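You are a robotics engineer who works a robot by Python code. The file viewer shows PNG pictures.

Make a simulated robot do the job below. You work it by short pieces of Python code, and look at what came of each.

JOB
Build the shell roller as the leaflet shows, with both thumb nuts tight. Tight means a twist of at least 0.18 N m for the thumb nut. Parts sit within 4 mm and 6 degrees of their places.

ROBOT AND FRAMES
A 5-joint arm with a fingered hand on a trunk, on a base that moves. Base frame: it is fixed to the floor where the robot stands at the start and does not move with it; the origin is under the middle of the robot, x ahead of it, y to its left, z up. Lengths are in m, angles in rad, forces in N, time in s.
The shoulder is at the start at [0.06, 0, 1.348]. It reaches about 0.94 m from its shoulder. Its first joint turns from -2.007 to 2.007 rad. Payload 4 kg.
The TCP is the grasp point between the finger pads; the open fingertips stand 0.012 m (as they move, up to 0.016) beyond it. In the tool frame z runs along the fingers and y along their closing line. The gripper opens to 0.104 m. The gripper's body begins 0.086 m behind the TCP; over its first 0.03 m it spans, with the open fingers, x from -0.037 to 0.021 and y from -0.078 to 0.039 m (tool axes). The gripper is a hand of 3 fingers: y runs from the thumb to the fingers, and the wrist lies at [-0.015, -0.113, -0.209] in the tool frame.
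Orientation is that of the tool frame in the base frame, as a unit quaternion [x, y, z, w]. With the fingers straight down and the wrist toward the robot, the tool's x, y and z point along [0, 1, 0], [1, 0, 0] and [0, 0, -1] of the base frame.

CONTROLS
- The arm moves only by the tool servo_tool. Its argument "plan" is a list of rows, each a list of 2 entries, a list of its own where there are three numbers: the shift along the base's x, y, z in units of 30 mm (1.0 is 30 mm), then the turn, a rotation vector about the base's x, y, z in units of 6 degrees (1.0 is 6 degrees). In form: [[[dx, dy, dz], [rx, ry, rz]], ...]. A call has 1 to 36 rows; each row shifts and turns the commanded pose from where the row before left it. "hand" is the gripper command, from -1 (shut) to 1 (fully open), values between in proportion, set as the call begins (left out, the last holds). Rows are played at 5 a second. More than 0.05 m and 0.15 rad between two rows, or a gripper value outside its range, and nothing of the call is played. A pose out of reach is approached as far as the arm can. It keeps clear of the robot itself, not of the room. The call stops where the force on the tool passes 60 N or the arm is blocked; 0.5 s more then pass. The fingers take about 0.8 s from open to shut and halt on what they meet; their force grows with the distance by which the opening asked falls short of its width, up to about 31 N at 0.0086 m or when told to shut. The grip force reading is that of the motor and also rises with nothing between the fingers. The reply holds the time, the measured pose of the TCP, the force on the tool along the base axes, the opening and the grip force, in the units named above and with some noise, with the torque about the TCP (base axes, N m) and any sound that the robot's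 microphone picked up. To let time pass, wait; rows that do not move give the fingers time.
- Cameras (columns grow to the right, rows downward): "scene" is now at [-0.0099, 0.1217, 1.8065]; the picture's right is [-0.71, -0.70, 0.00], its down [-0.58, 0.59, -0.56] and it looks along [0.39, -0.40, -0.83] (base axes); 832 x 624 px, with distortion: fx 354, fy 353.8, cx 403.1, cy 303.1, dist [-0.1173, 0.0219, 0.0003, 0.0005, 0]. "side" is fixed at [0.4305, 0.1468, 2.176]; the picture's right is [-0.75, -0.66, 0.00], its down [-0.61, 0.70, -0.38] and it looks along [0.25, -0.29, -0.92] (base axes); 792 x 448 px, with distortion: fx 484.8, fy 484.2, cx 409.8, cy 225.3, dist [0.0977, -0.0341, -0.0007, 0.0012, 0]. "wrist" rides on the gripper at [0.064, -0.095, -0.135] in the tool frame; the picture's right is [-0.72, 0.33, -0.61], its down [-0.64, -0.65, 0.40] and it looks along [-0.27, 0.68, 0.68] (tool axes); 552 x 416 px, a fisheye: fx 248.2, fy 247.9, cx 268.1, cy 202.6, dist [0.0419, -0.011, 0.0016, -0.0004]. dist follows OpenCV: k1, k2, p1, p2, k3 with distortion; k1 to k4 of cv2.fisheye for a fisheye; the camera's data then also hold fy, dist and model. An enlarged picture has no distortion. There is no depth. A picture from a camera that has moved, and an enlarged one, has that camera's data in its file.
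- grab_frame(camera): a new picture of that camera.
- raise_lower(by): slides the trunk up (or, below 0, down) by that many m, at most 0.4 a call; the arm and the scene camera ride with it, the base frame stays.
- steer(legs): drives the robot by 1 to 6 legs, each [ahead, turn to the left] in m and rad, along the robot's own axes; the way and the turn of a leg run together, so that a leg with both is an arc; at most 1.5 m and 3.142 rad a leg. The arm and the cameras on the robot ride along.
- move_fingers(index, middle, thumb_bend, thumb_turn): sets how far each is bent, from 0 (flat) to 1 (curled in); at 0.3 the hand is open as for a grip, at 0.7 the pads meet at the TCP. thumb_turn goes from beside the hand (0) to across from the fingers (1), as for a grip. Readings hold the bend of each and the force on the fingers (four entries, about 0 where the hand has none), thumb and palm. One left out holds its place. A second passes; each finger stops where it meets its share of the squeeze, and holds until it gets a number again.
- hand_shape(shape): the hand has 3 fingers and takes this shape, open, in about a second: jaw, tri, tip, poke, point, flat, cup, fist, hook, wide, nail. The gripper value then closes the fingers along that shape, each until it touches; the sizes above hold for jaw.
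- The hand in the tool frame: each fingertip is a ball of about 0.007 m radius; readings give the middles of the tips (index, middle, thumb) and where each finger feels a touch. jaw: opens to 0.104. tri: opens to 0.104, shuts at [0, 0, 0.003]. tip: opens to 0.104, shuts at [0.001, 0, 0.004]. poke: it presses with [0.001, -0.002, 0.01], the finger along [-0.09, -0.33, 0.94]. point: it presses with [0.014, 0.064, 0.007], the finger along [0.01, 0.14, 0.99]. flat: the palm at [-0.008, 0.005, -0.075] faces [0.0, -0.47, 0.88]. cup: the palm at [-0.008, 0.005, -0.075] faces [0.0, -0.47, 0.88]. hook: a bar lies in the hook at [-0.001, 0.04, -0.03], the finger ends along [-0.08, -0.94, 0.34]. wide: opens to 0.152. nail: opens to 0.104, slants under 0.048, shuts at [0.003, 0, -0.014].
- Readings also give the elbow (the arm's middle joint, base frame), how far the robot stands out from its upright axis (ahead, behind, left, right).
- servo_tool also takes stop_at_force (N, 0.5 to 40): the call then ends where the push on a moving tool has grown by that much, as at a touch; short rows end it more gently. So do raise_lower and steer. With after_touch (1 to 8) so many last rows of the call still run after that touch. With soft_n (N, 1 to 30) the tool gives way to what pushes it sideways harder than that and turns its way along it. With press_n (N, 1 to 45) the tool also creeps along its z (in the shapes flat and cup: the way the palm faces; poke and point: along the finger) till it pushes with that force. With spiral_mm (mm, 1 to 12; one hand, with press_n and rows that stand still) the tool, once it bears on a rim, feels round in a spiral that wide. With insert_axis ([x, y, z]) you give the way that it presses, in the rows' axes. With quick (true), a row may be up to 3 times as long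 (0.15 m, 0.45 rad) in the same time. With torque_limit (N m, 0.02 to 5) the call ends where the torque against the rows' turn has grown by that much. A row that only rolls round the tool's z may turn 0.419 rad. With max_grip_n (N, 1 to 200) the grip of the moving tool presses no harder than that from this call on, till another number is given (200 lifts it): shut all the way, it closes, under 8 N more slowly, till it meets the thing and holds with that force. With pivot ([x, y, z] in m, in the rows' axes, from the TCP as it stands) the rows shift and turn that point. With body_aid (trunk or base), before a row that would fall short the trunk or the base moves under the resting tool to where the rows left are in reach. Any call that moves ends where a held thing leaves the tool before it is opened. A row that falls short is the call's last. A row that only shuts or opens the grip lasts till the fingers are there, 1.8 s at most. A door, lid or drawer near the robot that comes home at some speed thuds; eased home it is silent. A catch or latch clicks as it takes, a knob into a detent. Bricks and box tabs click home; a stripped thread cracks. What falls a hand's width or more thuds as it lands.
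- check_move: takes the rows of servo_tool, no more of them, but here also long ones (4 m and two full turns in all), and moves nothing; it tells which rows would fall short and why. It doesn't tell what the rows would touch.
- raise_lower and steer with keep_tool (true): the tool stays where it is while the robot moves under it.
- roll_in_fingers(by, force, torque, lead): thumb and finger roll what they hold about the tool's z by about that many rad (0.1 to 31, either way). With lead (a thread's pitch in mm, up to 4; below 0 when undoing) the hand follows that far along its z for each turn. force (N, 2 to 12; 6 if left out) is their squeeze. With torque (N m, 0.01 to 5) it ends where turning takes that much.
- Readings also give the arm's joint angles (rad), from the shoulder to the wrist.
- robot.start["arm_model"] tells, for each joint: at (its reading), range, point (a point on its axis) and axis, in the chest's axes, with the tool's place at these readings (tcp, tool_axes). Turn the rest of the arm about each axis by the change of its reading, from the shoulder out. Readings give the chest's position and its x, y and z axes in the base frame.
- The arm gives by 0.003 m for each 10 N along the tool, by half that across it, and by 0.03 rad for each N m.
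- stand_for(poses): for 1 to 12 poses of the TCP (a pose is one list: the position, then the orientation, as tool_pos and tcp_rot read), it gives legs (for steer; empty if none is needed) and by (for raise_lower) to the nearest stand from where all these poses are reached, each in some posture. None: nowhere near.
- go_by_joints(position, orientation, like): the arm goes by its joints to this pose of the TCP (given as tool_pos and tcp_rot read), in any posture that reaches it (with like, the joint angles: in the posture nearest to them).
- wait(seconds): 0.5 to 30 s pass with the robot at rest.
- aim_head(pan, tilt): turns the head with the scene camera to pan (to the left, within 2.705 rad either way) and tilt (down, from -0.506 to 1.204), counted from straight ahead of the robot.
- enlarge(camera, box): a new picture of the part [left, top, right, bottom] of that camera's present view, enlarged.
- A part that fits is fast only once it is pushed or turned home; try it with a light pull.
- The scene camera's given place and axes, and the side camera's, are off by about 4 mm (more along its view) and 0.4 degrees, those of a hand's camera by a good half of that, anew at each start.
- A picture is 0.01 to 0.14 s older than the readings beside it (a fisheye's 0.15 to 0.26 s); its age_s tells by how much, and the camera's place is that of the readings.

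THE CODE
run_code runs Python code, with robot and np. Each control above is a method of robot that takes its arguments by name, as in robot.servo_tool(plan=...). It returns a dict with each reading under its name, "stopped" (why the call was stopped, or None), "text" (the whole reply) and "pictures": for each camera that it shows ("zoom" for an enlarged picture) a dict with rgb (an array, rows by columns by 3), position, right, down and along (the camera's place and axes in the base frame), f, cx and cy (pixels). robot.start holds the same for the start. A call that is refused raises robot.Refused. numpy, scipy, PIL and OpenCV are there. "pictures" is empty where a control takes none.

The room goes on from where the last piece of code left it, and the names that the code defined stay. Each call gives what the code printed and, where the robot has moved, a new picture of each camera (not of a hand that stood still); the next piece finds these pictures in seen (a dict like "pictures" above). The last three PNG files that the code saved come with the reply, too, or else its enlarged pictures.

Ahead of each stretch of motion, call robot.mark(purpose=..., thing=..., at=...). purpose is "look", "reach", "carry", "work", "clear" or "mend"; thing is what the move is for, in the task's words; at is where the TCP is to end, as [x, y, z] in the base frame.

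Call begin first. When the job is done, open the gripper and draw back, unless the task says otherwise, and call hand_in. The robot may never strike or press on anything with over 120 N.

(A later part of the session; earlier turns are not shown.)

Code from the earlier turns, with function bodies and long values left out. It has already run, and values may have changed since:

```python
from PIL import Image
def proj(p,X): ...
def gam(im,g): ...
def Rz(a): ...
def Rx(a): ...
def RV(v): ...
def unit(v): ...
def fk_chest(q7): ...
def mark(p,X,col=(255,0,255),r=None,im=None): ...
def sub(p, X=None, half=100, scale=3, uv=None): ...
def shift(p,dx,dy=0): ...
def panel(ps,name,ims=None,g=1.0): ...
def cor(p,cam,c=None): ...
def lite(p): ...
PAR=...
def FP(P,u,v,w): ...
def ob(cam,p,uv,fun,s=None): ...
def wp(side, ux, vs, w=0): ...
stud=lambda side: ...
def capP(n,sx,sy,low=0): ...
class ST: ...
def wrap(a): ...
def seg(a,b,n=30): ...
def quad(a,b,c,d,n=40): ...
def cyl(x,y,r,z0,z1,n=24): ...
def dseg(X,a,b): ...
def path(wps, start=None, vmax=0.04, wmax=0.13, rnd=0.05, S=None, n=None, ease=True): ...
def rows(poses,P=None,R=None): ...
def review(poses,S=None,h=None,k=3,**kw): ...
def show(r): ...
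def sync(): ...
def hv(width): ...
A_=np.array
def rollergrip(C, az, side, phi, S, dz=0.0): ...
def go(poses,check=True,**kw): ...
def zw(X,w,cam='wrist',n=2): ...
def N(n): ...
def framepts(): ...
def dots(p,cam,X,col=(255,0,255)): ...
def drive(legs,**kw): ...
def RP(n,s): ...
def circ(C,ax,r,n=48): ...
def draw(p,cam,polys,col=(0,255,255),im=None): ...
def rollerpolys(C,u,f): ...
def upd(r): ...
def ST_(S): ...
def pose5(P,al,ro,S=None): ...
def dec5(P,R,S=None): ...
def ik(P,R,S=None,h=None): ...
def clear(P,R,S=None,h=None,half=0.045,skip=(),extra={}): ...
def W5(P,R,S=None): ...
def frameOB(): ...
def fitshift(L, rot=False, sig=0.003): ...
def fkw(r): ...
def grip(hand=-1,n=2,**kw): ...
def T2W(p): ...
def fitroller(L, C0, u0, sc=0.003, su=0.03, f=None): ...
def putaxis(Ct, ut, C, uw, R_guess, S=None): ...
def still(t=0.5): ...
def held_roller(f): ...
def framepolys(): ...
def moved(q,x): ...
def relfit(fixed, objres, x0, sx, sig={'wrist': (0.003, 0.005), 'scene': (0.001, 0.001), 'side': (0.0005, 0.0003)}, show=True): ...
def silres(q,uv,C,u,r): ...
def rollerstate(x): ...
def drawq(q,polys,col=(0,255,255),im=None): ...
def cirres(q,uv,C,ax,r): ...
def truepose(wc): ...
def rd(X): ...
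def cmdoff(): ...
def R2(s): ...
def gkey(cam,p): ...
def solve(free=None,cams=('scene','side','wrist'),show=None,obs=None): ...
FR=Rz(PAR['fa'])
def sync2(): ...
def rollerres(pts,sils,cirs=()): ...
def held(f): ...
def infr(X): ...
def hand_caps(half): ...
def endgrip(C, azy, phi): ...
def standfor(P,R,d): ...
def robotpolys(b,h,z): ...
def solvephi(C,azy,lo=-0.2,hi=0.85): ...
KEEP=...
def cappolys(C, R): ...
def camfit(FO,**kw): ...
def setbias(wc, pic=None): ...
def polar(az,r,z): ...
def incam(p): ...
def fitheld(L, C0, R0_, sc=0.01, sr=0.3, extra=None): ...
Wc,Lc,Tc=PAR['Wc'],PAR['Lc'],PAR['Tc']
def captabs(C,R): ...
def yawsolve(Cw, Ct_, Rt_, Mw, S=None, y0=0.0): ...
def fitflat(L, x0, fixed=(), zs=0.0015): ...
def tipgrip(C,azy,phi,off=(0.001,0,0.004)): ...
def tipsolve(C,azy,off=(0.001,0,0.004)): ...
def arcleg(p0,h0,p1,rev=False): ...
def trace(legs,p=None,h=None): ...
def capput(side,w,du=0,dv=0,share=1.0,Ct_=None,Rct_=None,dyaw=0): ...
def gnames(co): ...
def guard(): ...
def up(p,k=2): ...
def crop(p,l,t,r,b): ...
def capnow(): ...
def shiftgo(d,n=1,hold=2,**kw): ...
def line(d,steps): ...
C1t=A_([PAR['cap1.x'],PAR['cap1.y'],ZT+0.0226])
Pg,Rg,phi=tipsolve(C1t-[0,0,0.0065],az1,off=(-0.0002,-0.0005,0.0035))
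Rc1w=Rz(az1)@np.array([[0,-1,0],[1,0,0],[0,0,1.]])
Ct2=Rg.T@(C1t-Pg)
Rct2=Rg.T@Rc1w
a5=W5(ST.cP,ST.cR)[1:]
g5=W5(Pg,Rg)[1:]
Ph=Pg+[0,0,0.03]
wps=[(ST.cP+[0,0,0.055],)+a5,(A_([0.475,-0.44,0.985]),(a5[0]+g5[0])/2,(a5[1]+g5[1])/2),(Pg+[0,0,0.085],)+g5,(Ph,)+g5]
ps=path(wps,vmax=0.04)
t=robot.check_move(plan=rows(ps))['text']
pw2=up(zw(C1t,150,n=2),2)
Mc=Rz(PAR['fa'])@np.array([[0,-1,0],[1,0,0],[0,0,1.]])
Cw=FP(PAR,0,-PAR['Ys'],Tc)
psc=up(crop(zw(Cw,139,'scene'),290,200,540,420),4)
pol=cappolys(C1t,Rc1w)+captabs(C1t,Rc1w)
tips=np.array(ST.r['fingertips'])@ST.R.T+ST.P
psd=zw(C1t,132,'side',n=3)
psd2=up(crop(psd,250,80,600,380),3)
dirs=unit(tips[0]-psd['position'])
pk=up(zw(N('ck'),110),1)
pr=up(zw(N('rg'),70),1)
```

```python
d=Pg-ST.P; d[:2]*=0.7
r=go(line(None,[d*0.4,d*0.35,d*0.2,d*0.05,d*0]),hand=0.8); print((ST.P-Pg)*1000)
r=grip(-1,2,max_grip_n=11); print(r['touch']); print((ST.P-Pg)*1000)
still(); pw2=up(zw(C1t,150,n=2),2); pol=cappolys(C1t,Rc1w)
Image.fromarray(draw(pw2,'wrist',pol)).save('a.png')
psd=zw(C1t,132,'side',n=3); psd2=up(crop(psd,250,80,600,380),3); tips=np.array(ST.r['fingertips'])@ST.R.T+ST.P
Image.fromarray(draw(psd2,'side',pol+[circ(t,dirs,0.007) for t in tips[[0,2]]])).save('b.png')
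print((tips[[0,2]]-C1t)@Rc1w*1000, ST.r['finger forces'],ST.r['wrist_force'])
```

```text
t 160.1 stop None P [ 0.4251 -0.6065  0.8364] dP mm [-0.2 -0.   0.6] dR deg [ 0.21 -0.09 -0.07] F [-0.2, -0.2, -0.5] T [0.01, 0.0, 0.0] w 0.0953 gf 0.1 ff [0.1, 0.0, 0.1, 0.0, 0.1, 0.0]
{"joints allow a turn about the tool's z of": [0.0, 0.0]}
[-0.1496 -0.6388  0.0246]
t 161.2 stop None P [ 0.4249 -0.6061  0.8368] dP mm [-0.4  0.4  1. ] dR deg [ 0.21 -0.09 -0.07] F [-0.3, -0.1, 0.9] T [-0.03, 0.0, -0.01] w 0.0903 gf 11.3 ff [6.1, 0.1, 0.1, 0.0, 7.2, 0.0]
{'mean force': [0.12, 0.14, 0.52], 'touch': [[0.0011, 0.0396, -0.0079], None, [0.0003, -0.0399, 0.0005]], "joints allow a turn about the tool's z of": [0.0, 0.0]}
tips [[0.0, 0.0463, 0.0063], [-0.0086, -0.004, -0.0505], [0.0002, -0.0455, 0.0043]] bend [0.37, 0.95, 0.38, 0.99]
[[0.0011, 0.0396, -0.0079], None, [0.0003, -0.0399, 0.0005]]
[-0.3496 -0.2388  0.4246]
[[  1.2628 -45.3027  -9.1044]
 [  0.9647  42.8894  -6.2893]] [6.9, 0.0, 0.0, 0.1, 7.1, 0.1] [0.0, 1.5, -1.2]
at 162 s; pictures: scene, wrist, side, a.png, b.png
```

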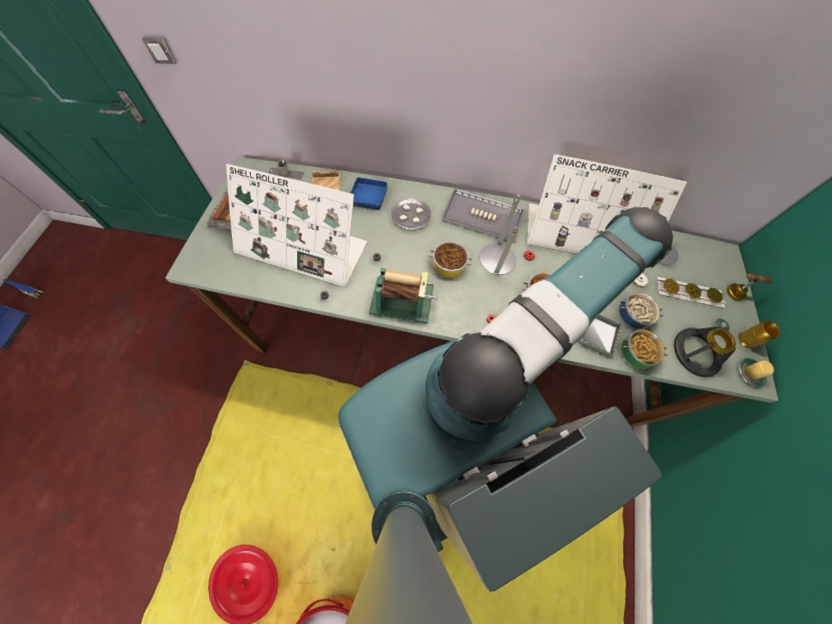

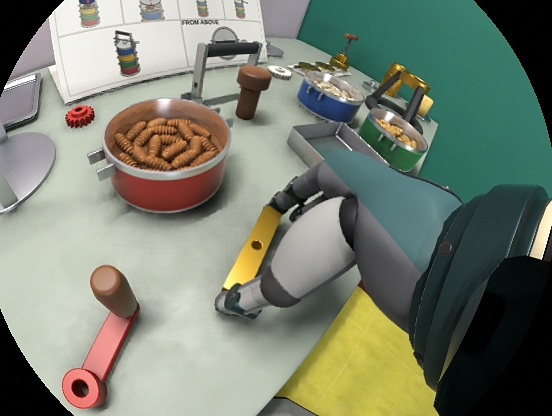

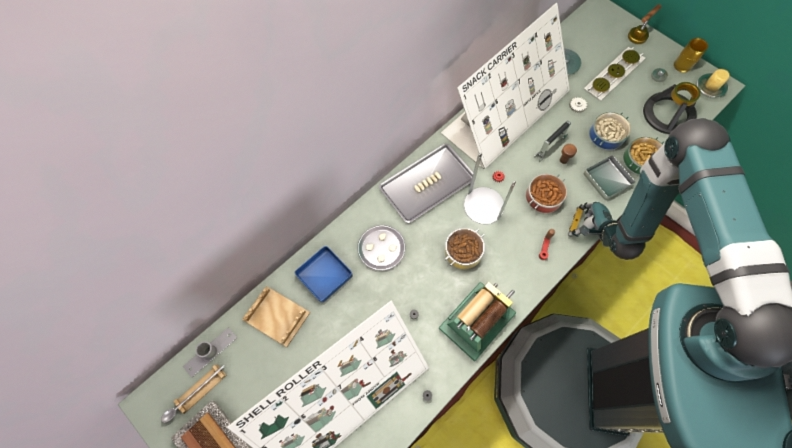

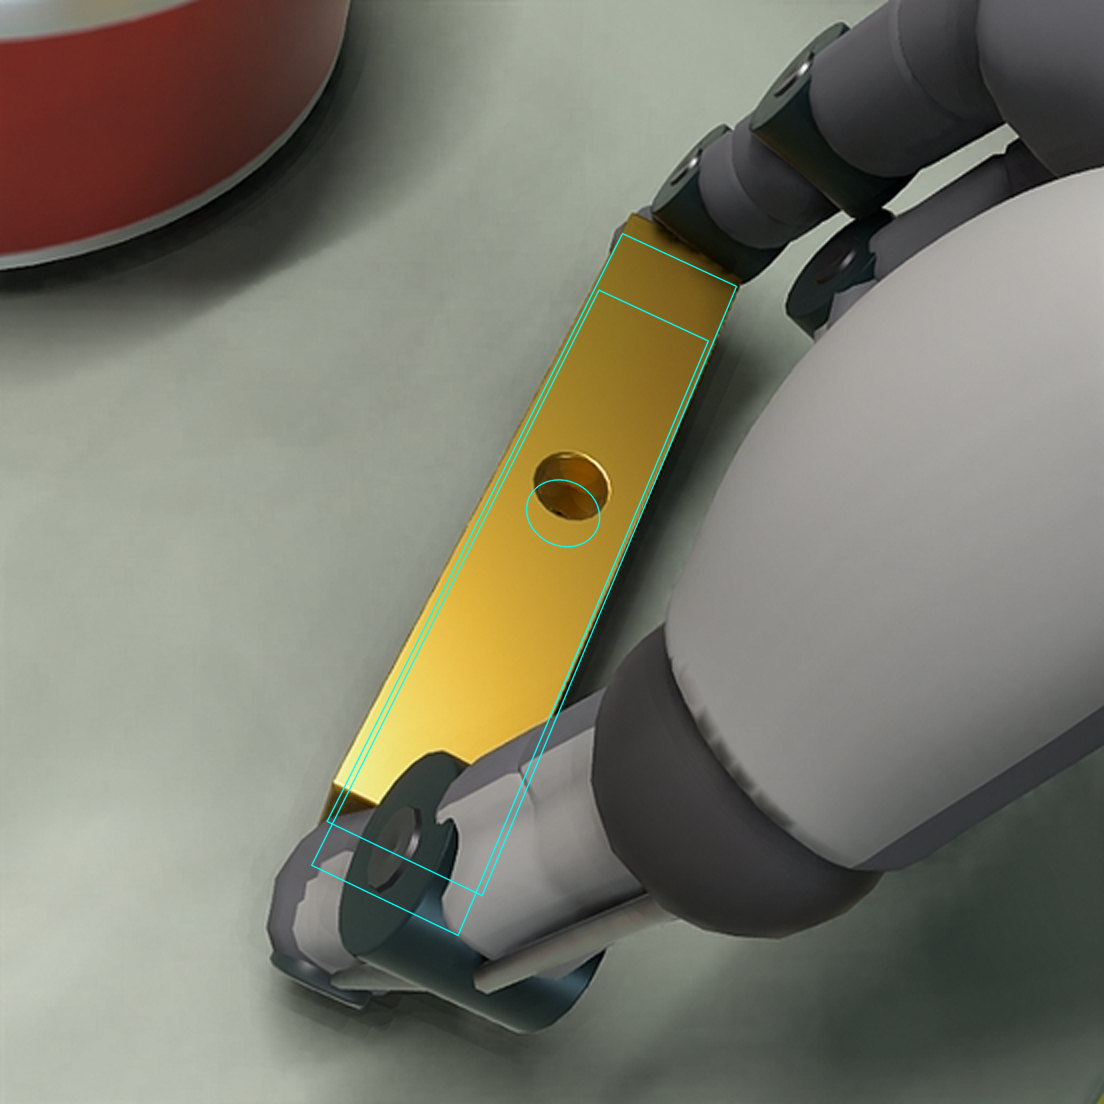

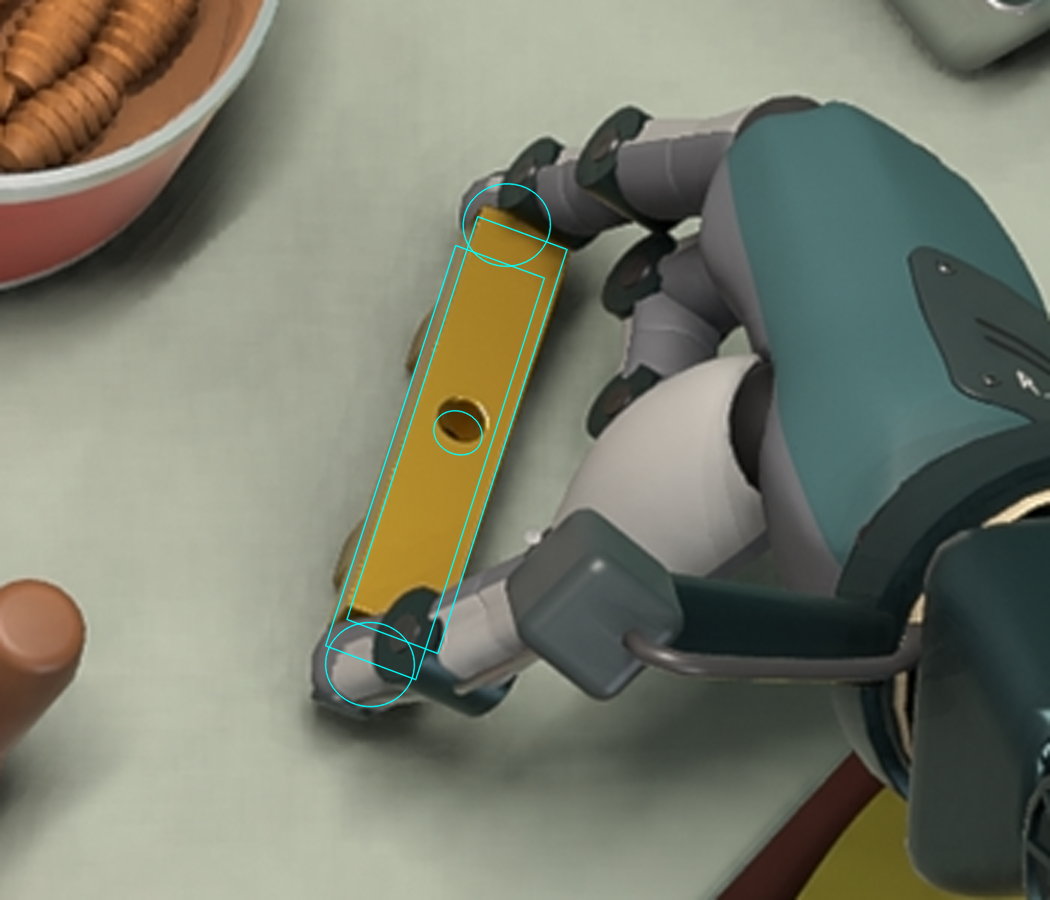

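```python
print(ST.r['touch'],ST.r['fingertips'],ST.r['bend'],ST.r['gripper_width'])
pz=up(zw(C1t+Rc1w@[0,-0.04,0],46,n=3),2); Image.fromarray(gam(pz['rgb'],0.7)).save('a.png')
Image.fromarray(pw2['rgb']).save('b.png')
```

```text
[[0.001, 0.0397, -0.0053], None, [0.0006, -0.04, 0.0037]] [[0.0004, 0.0446, 0.0065], [-0.0087, -0.0035, -0.056], [0.001, -0.0436, 0.004]] [0.39, 0.99, 0.39, 0.99] 0.0851
at 162 s; pictures: a.png, b.png
```

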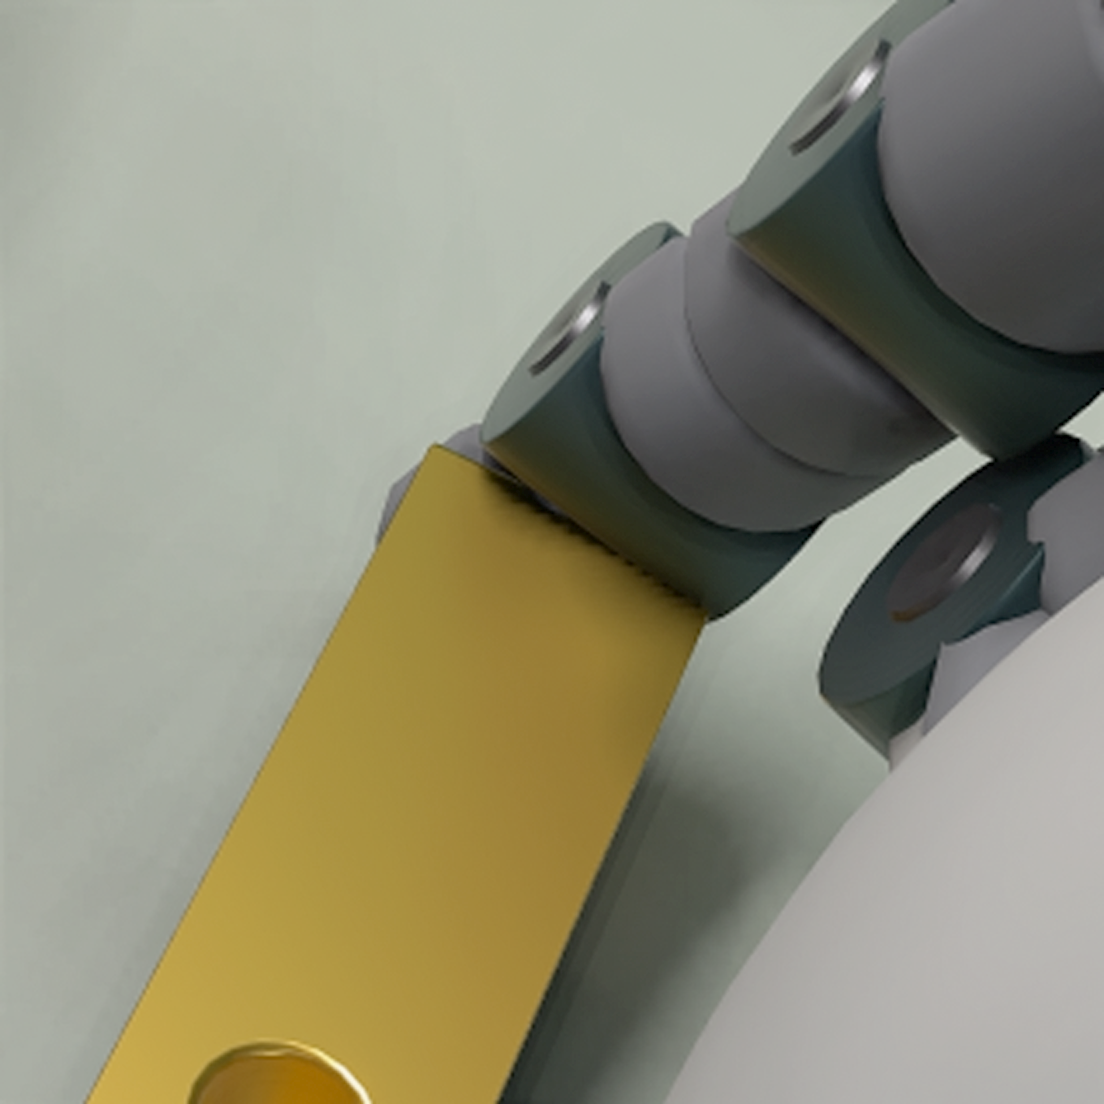

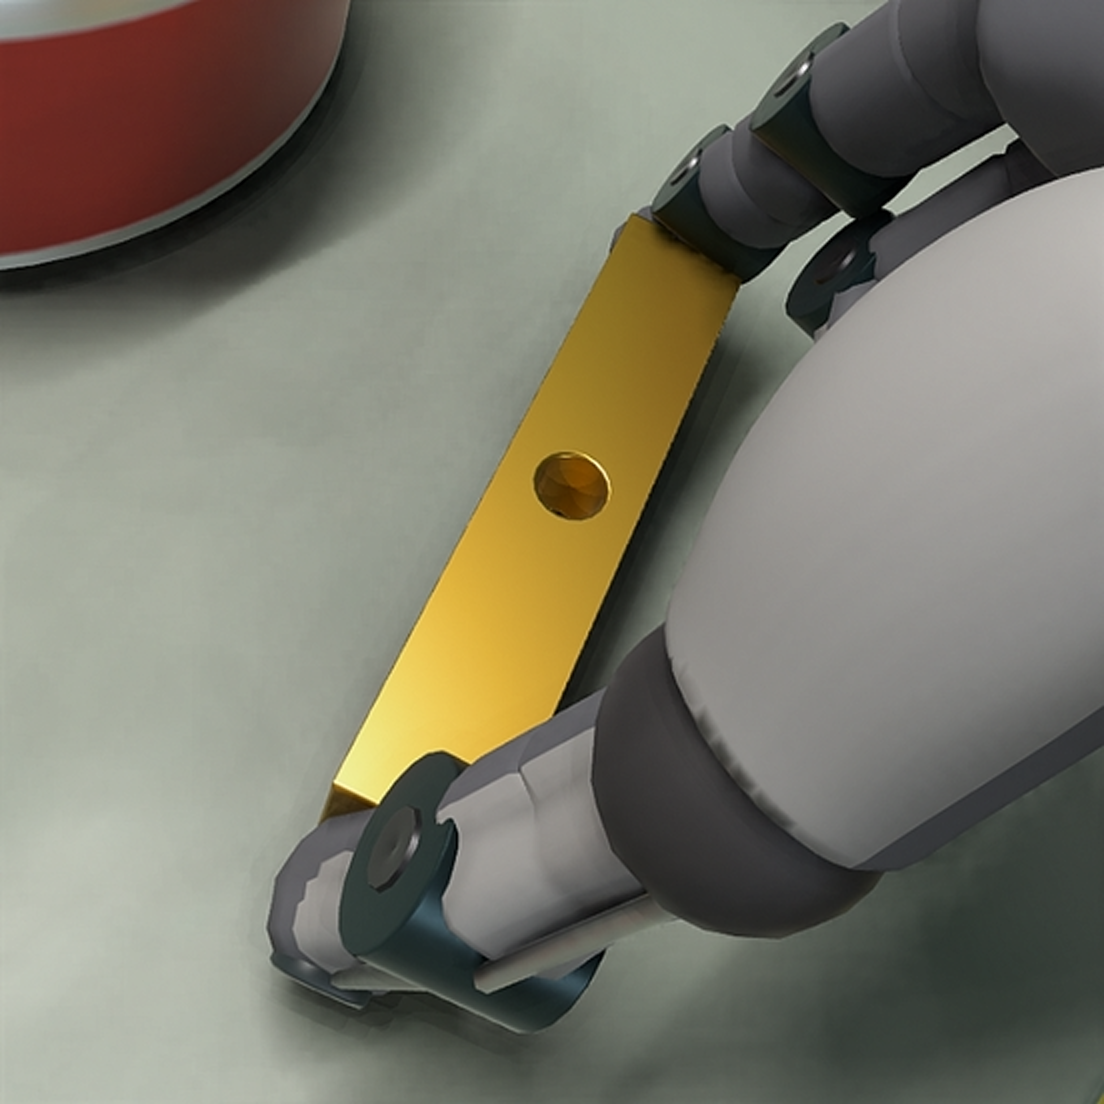

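```python
Pl,Rl,tl=capput(1,0.012,Ct_=Ct2,Rct_=Rct2)
robot.mark(purpose='carry',thing='second bearing cap',at=Pl.tolist())
r=go(line(None,[[0,0,0.003],[0,0,0.005],[0,0,0.007],[0,0,0.005],[0,0,0]])); still(); print(ST.r['touch'],ST.r['fingertips'],ST.r['bend'],ST.r['gripper_width'],ST.r['wrist_force'])
Cw=ST.P+ST.R@Ct2; pw2=up(zw(Cw,150,n=2),2); pol=cappolys(Cw,ST.R@Rct2)+captabs(Cw,ST.R@Rct2)
Image.fromarray(draw(pw2,'wrist',pol)).save('a.png')
psd=zw(Cw,132,'side',n=3); psd2=up(crop(psd,250,80,600,380),3); tips=np.array(ST.r['fingertips'])@ST.R.T+ST.P
Image.fromarray(draw(psd2,'side',pol+[circ(t,dirs,0.007) for t in tips[[0,2]]])).save('b.png')
```

```text
t 162.9 stop None P [ 0.4267 -0.6071  0.8554] dP mm [ 1.4 -0.6 -0.4] dR deg [ 0.21 -0.09 -0.07] F [-0.1, -0.5, -0.4] T [-0.01, -0.03, 0.03] w 0.0842 gf 10.5 ff [7.8, 0.0, 0.0, 0.1, 7.9, 0.1]
{'touch': [[0.0016, 0.0399, -0.0035], None, [0.0004, -0.0396, 0.0032]], "joints allow a turn about the tool's z of": [0.0, 0.0]}
[[0.0011, 0.0391, -0.0012], None, [-0.0001, -0.0404, 0.0029]] [[0.0007, 0.0452, 0.0047], [-0.0086, -0.0034, -0.0584], [0.001, -0.0436, 0.004]] [0.4, 1.0, 0.41, 0.99] 0.0831 [0.2, 0.1, -1.0]
at 163 s; pictures: scene, wrist, side, a.png, b.png
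```

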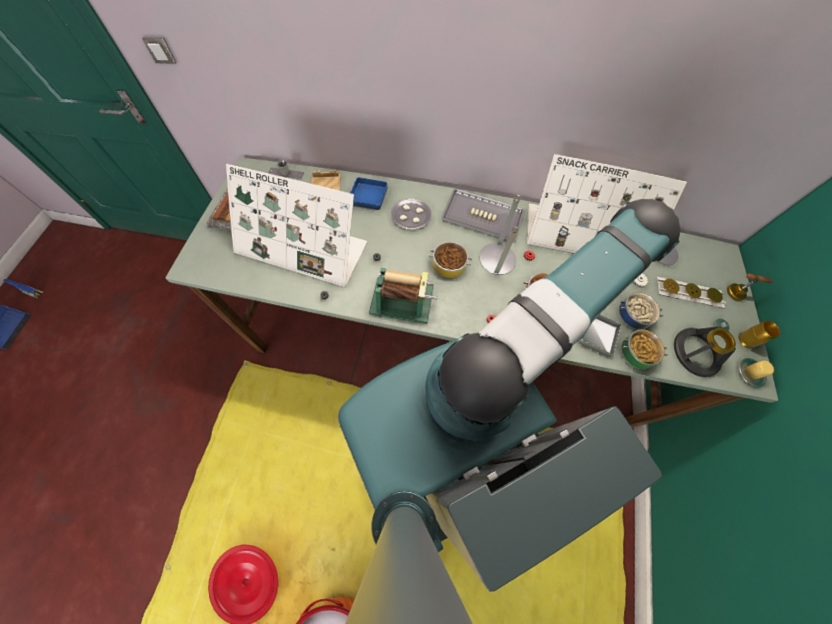

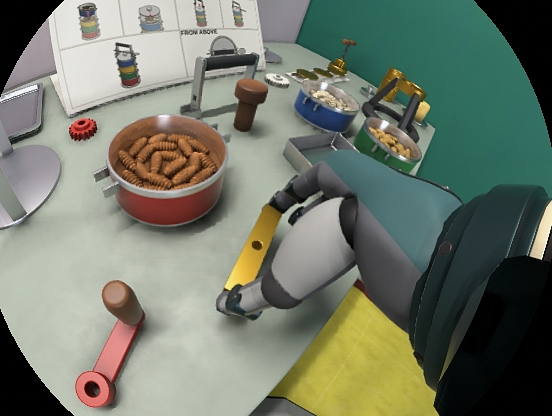

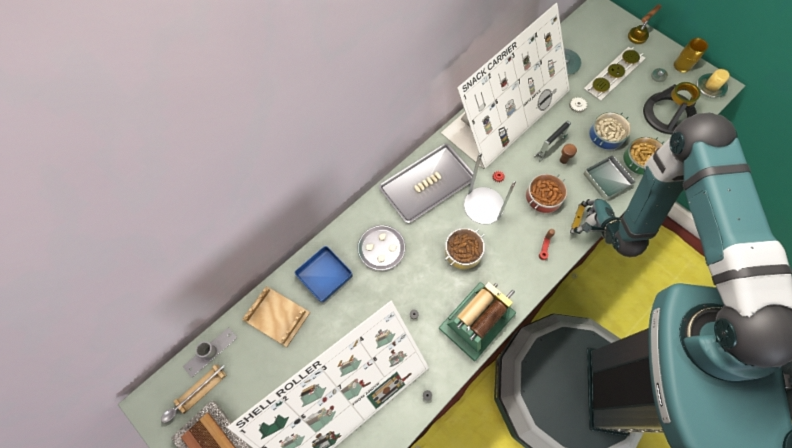

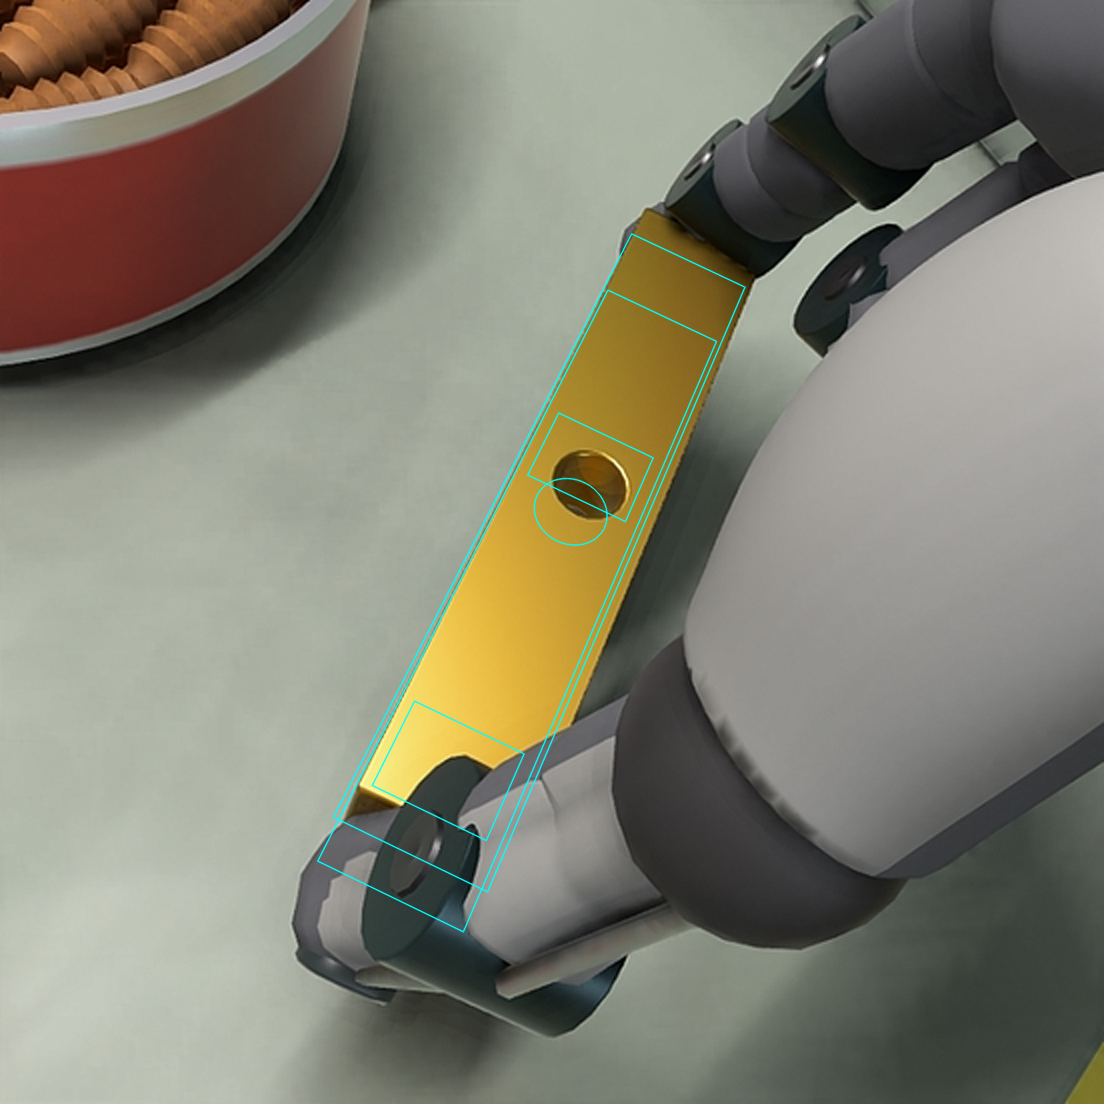

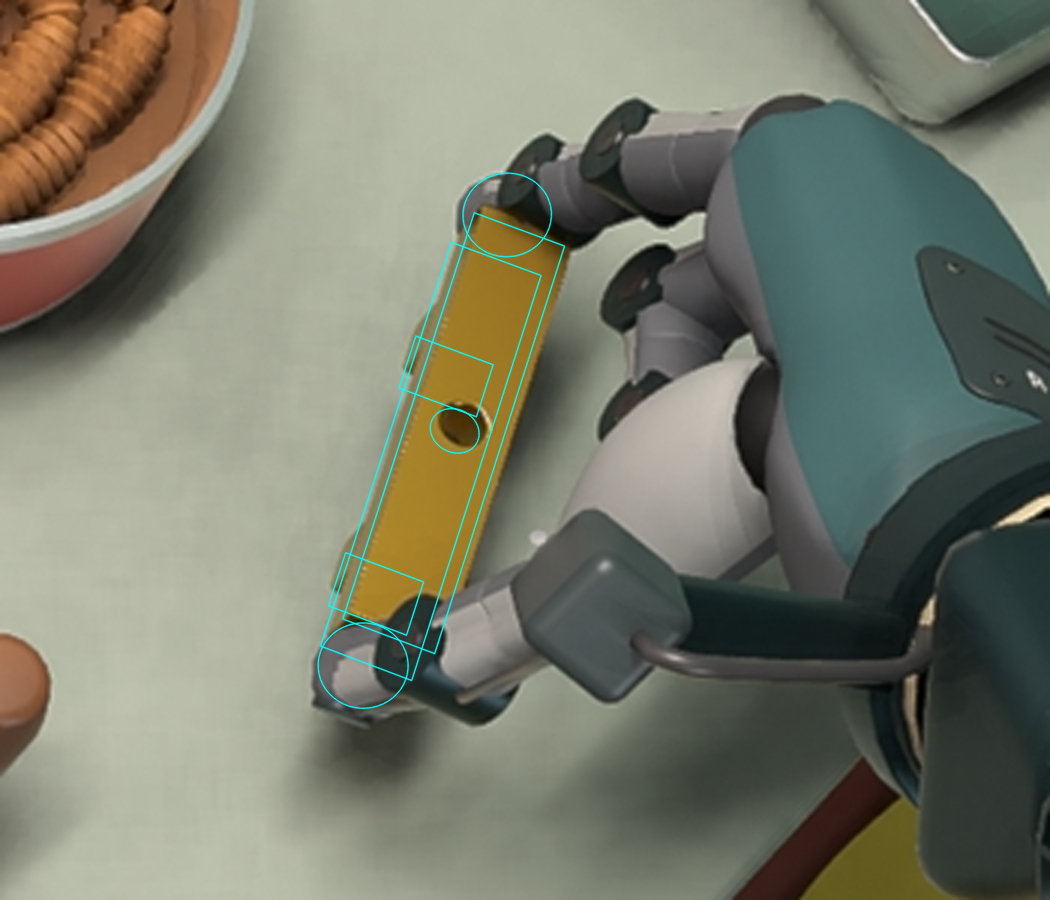

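```python
Pa,Ra,ta=capput(1,0.054,Ct_=Ct2,Rct_=Rct2); g5=W5(Pa,Ra)[1:]
wps=[(ST.cP+[0.005,0.01,0.09],)+g5,(A_([0.50,-0.38,1.02]),)+g5,(Pa+[0,-0.02,0.04],)+g5,(Pa,)+g5]
ps=path(wps,vmax=0.038,rnd=0.06); review(ps); 
r=go(ps+[ps[-1]]*2); still(); print(ST.r['touch'],ST.r['fingertips'],ST.r['bend'],ST.r['gripper_width'],ST.r['wrist_force'])
Cw=ST.P+ST.R@Ct2; print(infr(Cw)); pol=framepolys()+cappolys(Cw,ST.R@Rct2)+captabs(Cw,ST.R@Rct2)+[circ(FP(PAR,0,PAR['Ys'],0),[0,0,1],0.003)]
pw2=up(zw(Cw-[0,0,0.012],150,n=3),2)
Image.fromarray(draw(pw2,'wrist',pol)).save('a.png')
psd=up(crop(zw(Cw-[0,0,0.02],132,'side',n=3),270,100,520,340),4); psc=up(crop(zw(Cw-[0,0,0.02],139,'scene',n=3),290,190,540,430),4)
panel([psd,psc],'b.png',[draw(psd,'side',pol),draw(psc,'scene',pol)]);panel([psd,psc],'c.png'); None
```

```text
19 rows; clear [(0.033, 'pots', 'f1t', 0), (0.034, 'frame', 'f2t', 18), (0.034, 'table', 'f2t', 0)]
 q min [ 0.13  0.79  2.14 -1.05  0.64  0.28] max [ 1.35  1.3   2.53 -0.88  0.64  0.4 ]
t 167.8 stop None P [ 0.4639 -0.1217  0.9814] dP mm [-2.7  0.5  0.7] dR deg [ 0.02 -0.07  0.08] F [-0.9, -0.7, -0.7] T [0.0, -0.01, -0.01] w 0.08 gf 10.7 ff [8.7, 0.0, 0.0, 0.0, 8.6, 0.0]
{'mean force': [-0.01, 0.36, -2.01], 'touch': [[0.0012, 0.0412, 0.0008], None, [-0.0002, -0.0388, 0.0028]], "joints allow a turn about the tool's z of": [0.0, 0.0]}
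[[0.0008, 0.0408, 0.0007], None, [0.0, -0.0389, 0.0038]] [[0.0007, 0.0452, 0.0047], [-0.0086, -0.0034, -0.0584], [-0.0003, -0.0429, 0.0043]] [0.4, 1.0, 0.41, 1.0] 0.08 [0.2, -0.4, -1.5]
[-0.0028  0.0614  0.0547]
at 168 s; pictures: scene, wrist, side, a.png, b.png, c.png
```

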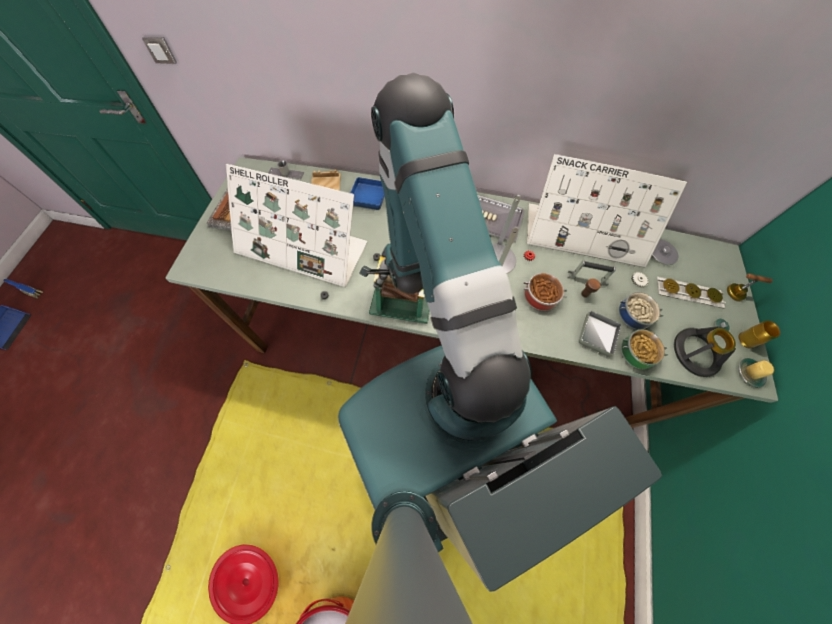

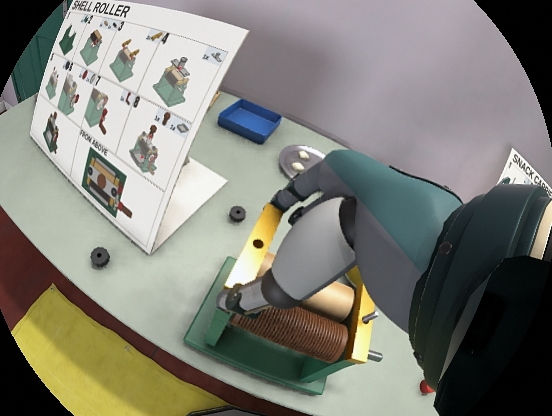

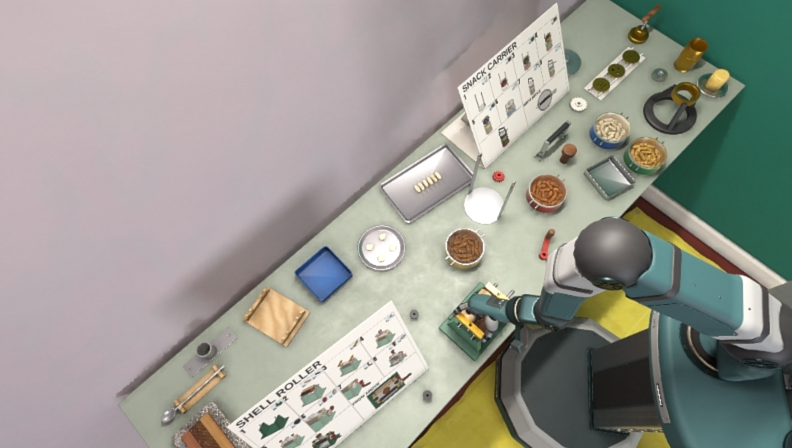

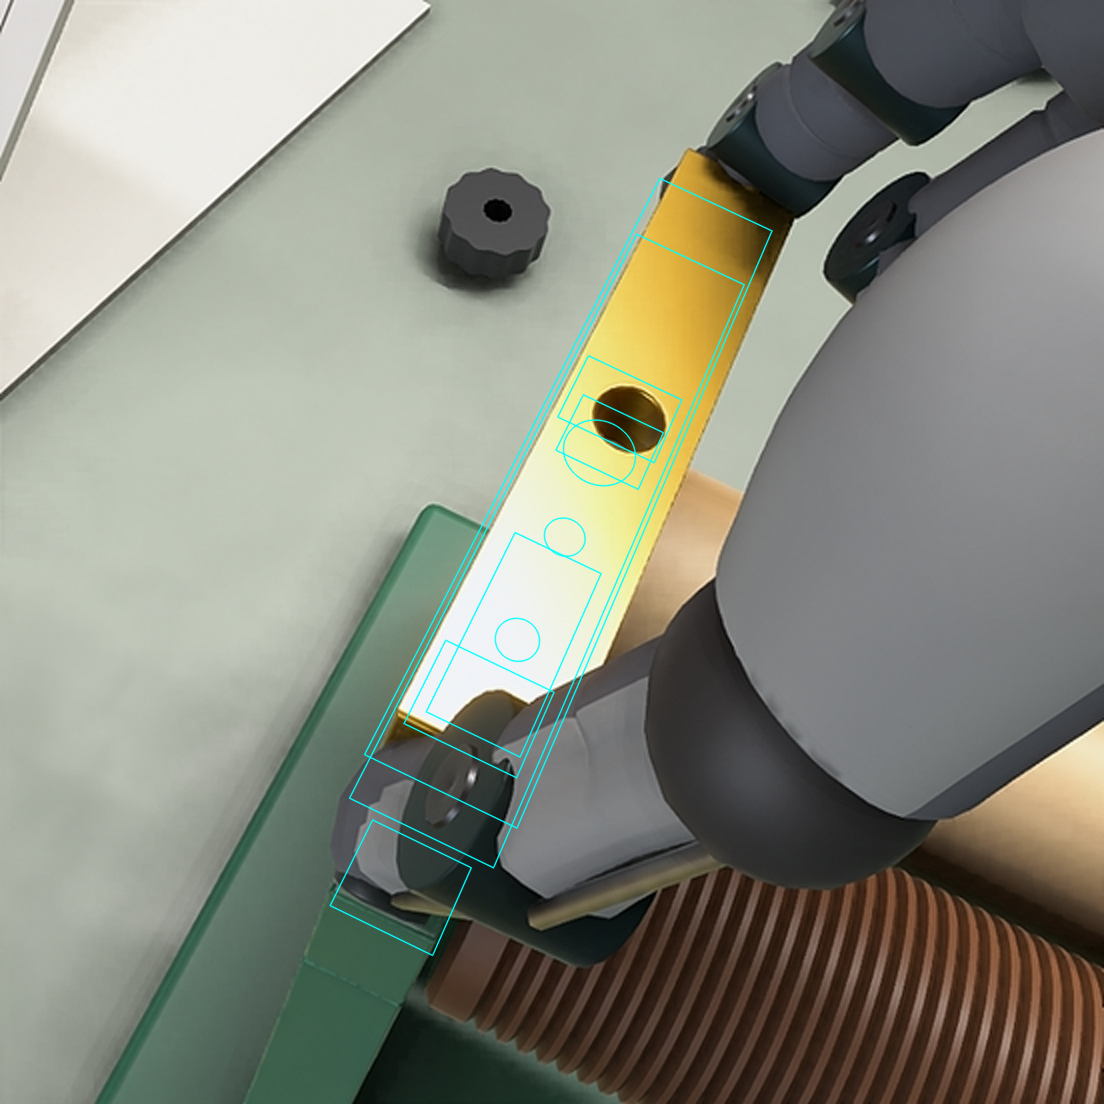

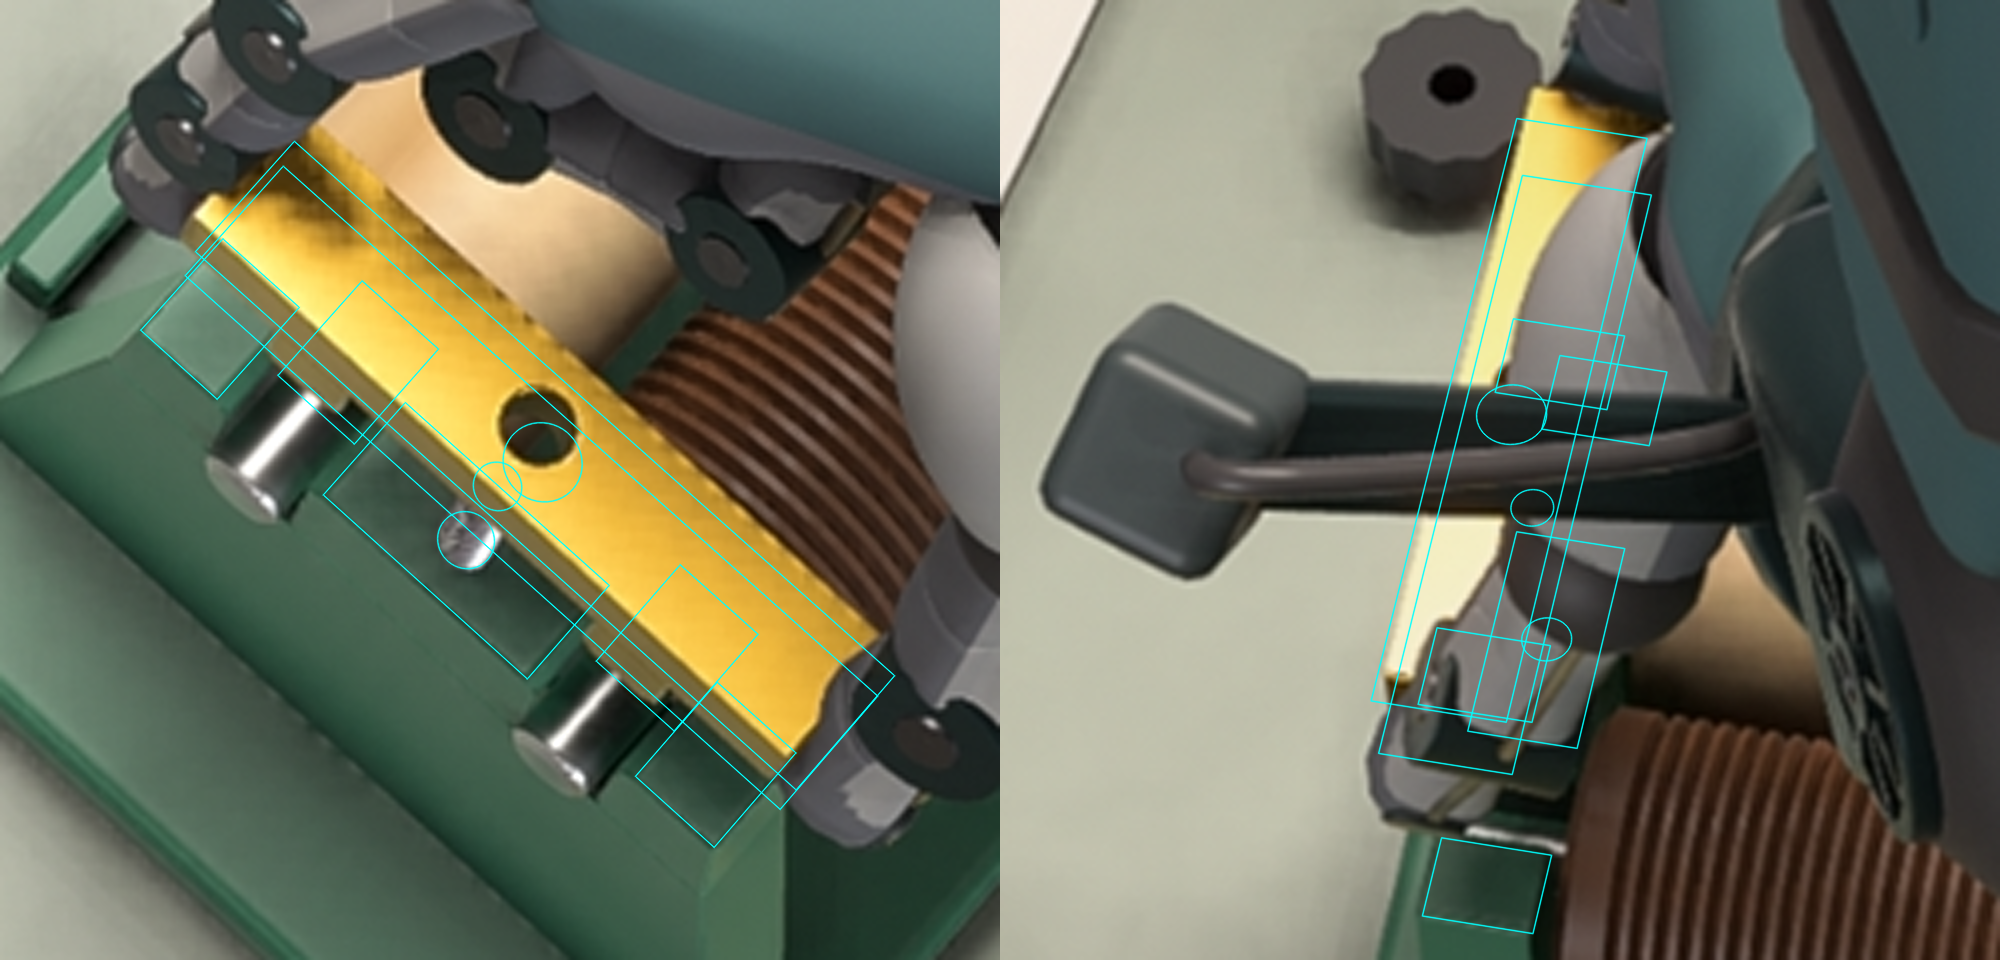

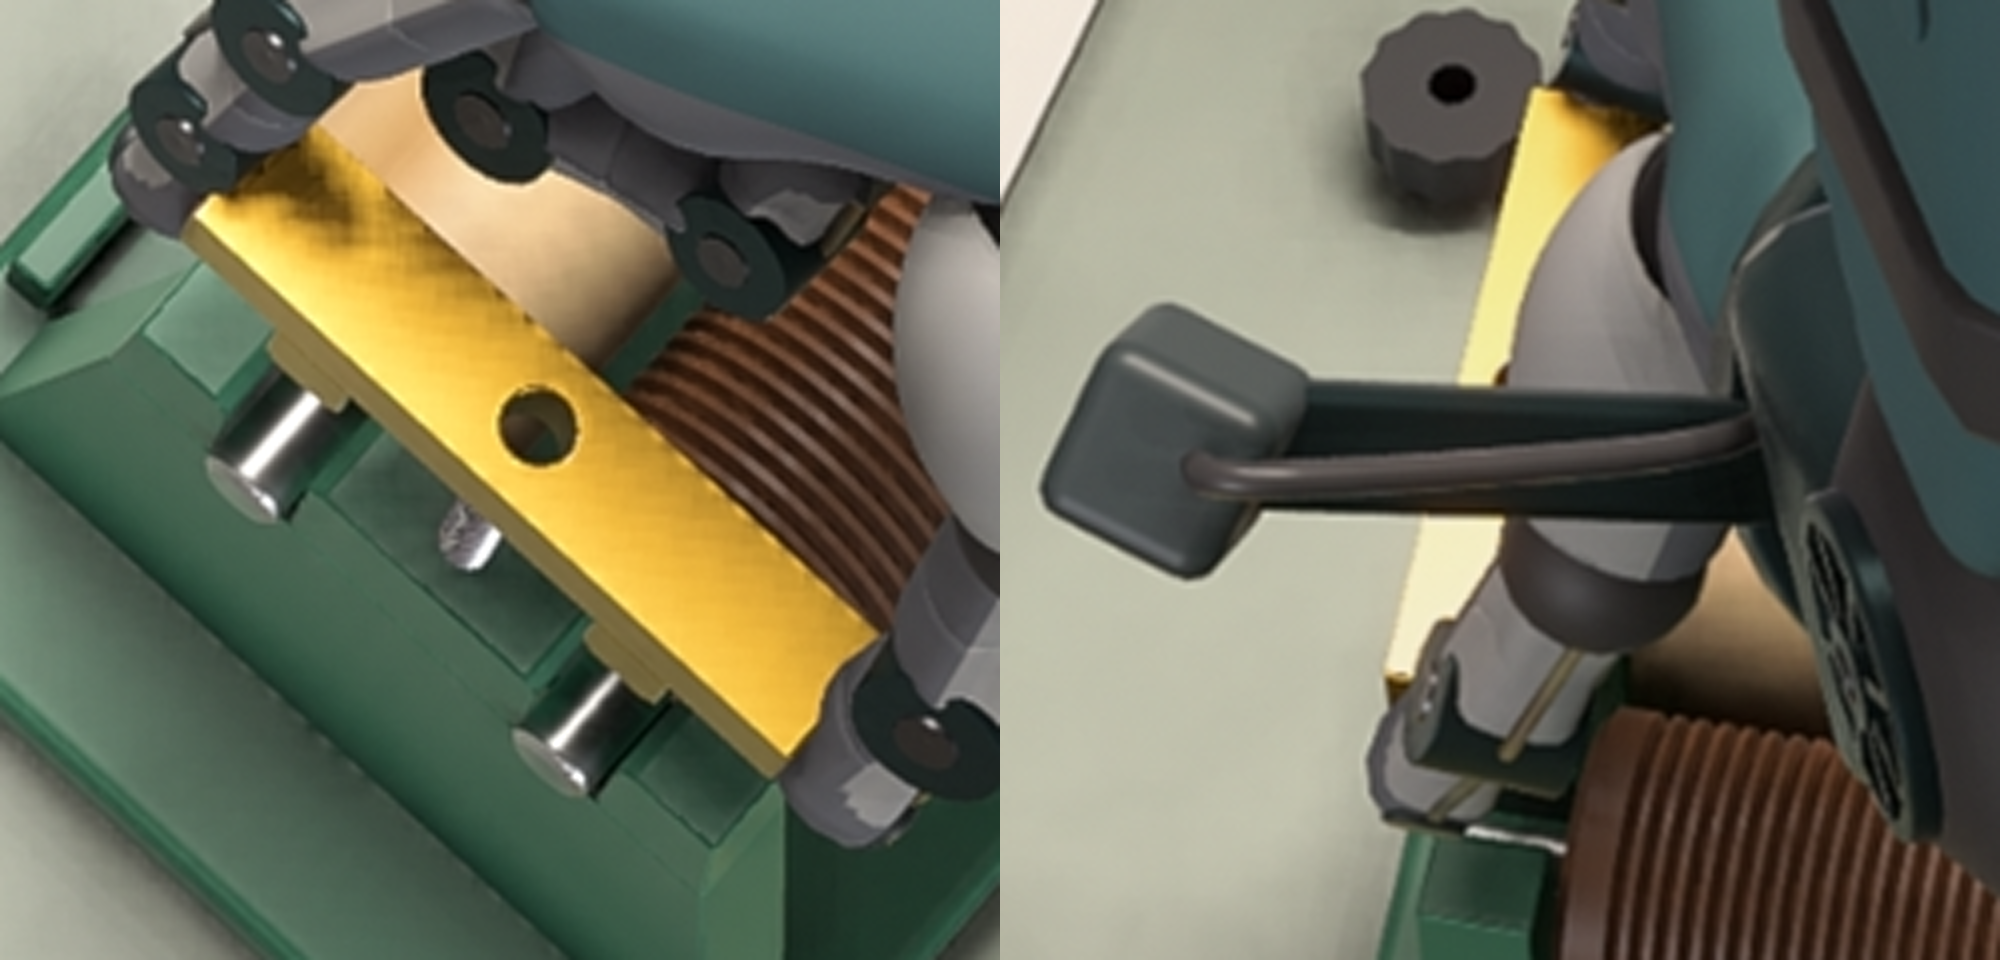

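```python
Lq=[('side',psd,(195,211),(Wc,-Lc,0)),('side',psd,(790,755),(Wc,Lc,0)),('side',psd,(881,636),(-Wc,Lc,0)),('side',psd,(539,425),(0,0,0)),
('side',psd,(182,235),(Wc,-Lc,-Tc)),('side',psd,(774,779),(Wc,Lc,-Tc)),
('side',psd,(269,347),(0.0067,-0.0267,-0.0226)),('side',psd,(342,413),(0.0067,-0.0163,-0.0226)),('side',psd,(585,636),(0.0067,0.0163,-0.0226)),('side',psd,(657,702),(0.0067,0.0267,-0.0226)),
('scene',psc,(535,88),(Wc,-Lc,0)),('scene',psc,(386,676),(Wc,Lc,0)),
('wrist',pw2,(629,418),(0,0,0)),('wrist',pw2,(689,149),(Wc,-Lc,0)),('wrist',pw2,(399,711),(Wc,Lc,0)),('wrist',pw2,(792,219),(-Wc,-Lc,0))]
fx_=[('side',psd,(466,541),FP(PAR,0,PAR['Ys'],0)),('side',psd,(216,399),wp(1,'+Xa',1)(PAR)),('side',psd,(714,846),wp(1,'-Xo',1)(PAR)),('side',psd,(527,678),wp(1,'-Xb',1)(PAR)),
('scene',psc,(422,917),wp(1,'-Xo',1)(PAR)),('scene',psc,(532,934),wp(1,'-Xo',-1)(PAR)),('wrist',pw2,(497,210),N('nut1'))]
def fit6(Lq,fx_,C0_,R0_,sx=(.01,.01,.01,.2,.2,.2),scale=2.0,sig={'wrist':(0.001,0.003),'scene':(0.0007,0.0007),'side':(0.0005,0.0003)}):
    def f(x,Q): return np.concatenate([proj(Q(c,p),C0_+x[:3]+RV(x[3:])@R0_@np.array(X))-uv for c,p,uv,X in Lq])/scale
    x,wc,Q=relfit(fx_,f,np.zeros(6),np.array(sx),sig=sig); return C0_+x[:3],RV(x[3:])@R0_,Q
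Cf,Rf,Q=fit6(Lq,fx_,Cw,ST.R@Rct2); print(infr(Cf)); print(FR.T@Rf)
```

```text
fixed res [-0. -2.  1. -1. -0.  1.  0.  0. -1. -0. -0.  0. -1.  1.]
obj res [-1. -0. -0. -1.  4.  3. -0. -0. -2.  2. -2. -0. -1. -1.  1.  1. -1. -1.  2.  1.  2.  1.  1. -2. -0.  2. -0.  1. -1.  0.  3. -5.]
x [ 2.5 -2.1  2.2 56.8 -1.  -8.8] sd [ 0.2  0.2  0.6 13.5  8.4  3.8]
wrist cam [-0.9 -0.5  0.2 -0.6  1.6  0.1] scene [ 0.1 -0.1  0.   0.  -0.  -0.1]
[-0.0002  0.0593  0.0569]
[[ 0.0073 -1.     -0.0003]
 [ 0.9982  0.0073 -0.0599]
 [ 0.0599  0.0001  0.9982]]
at 168 s; pictures: none, as the robot has not moved
```

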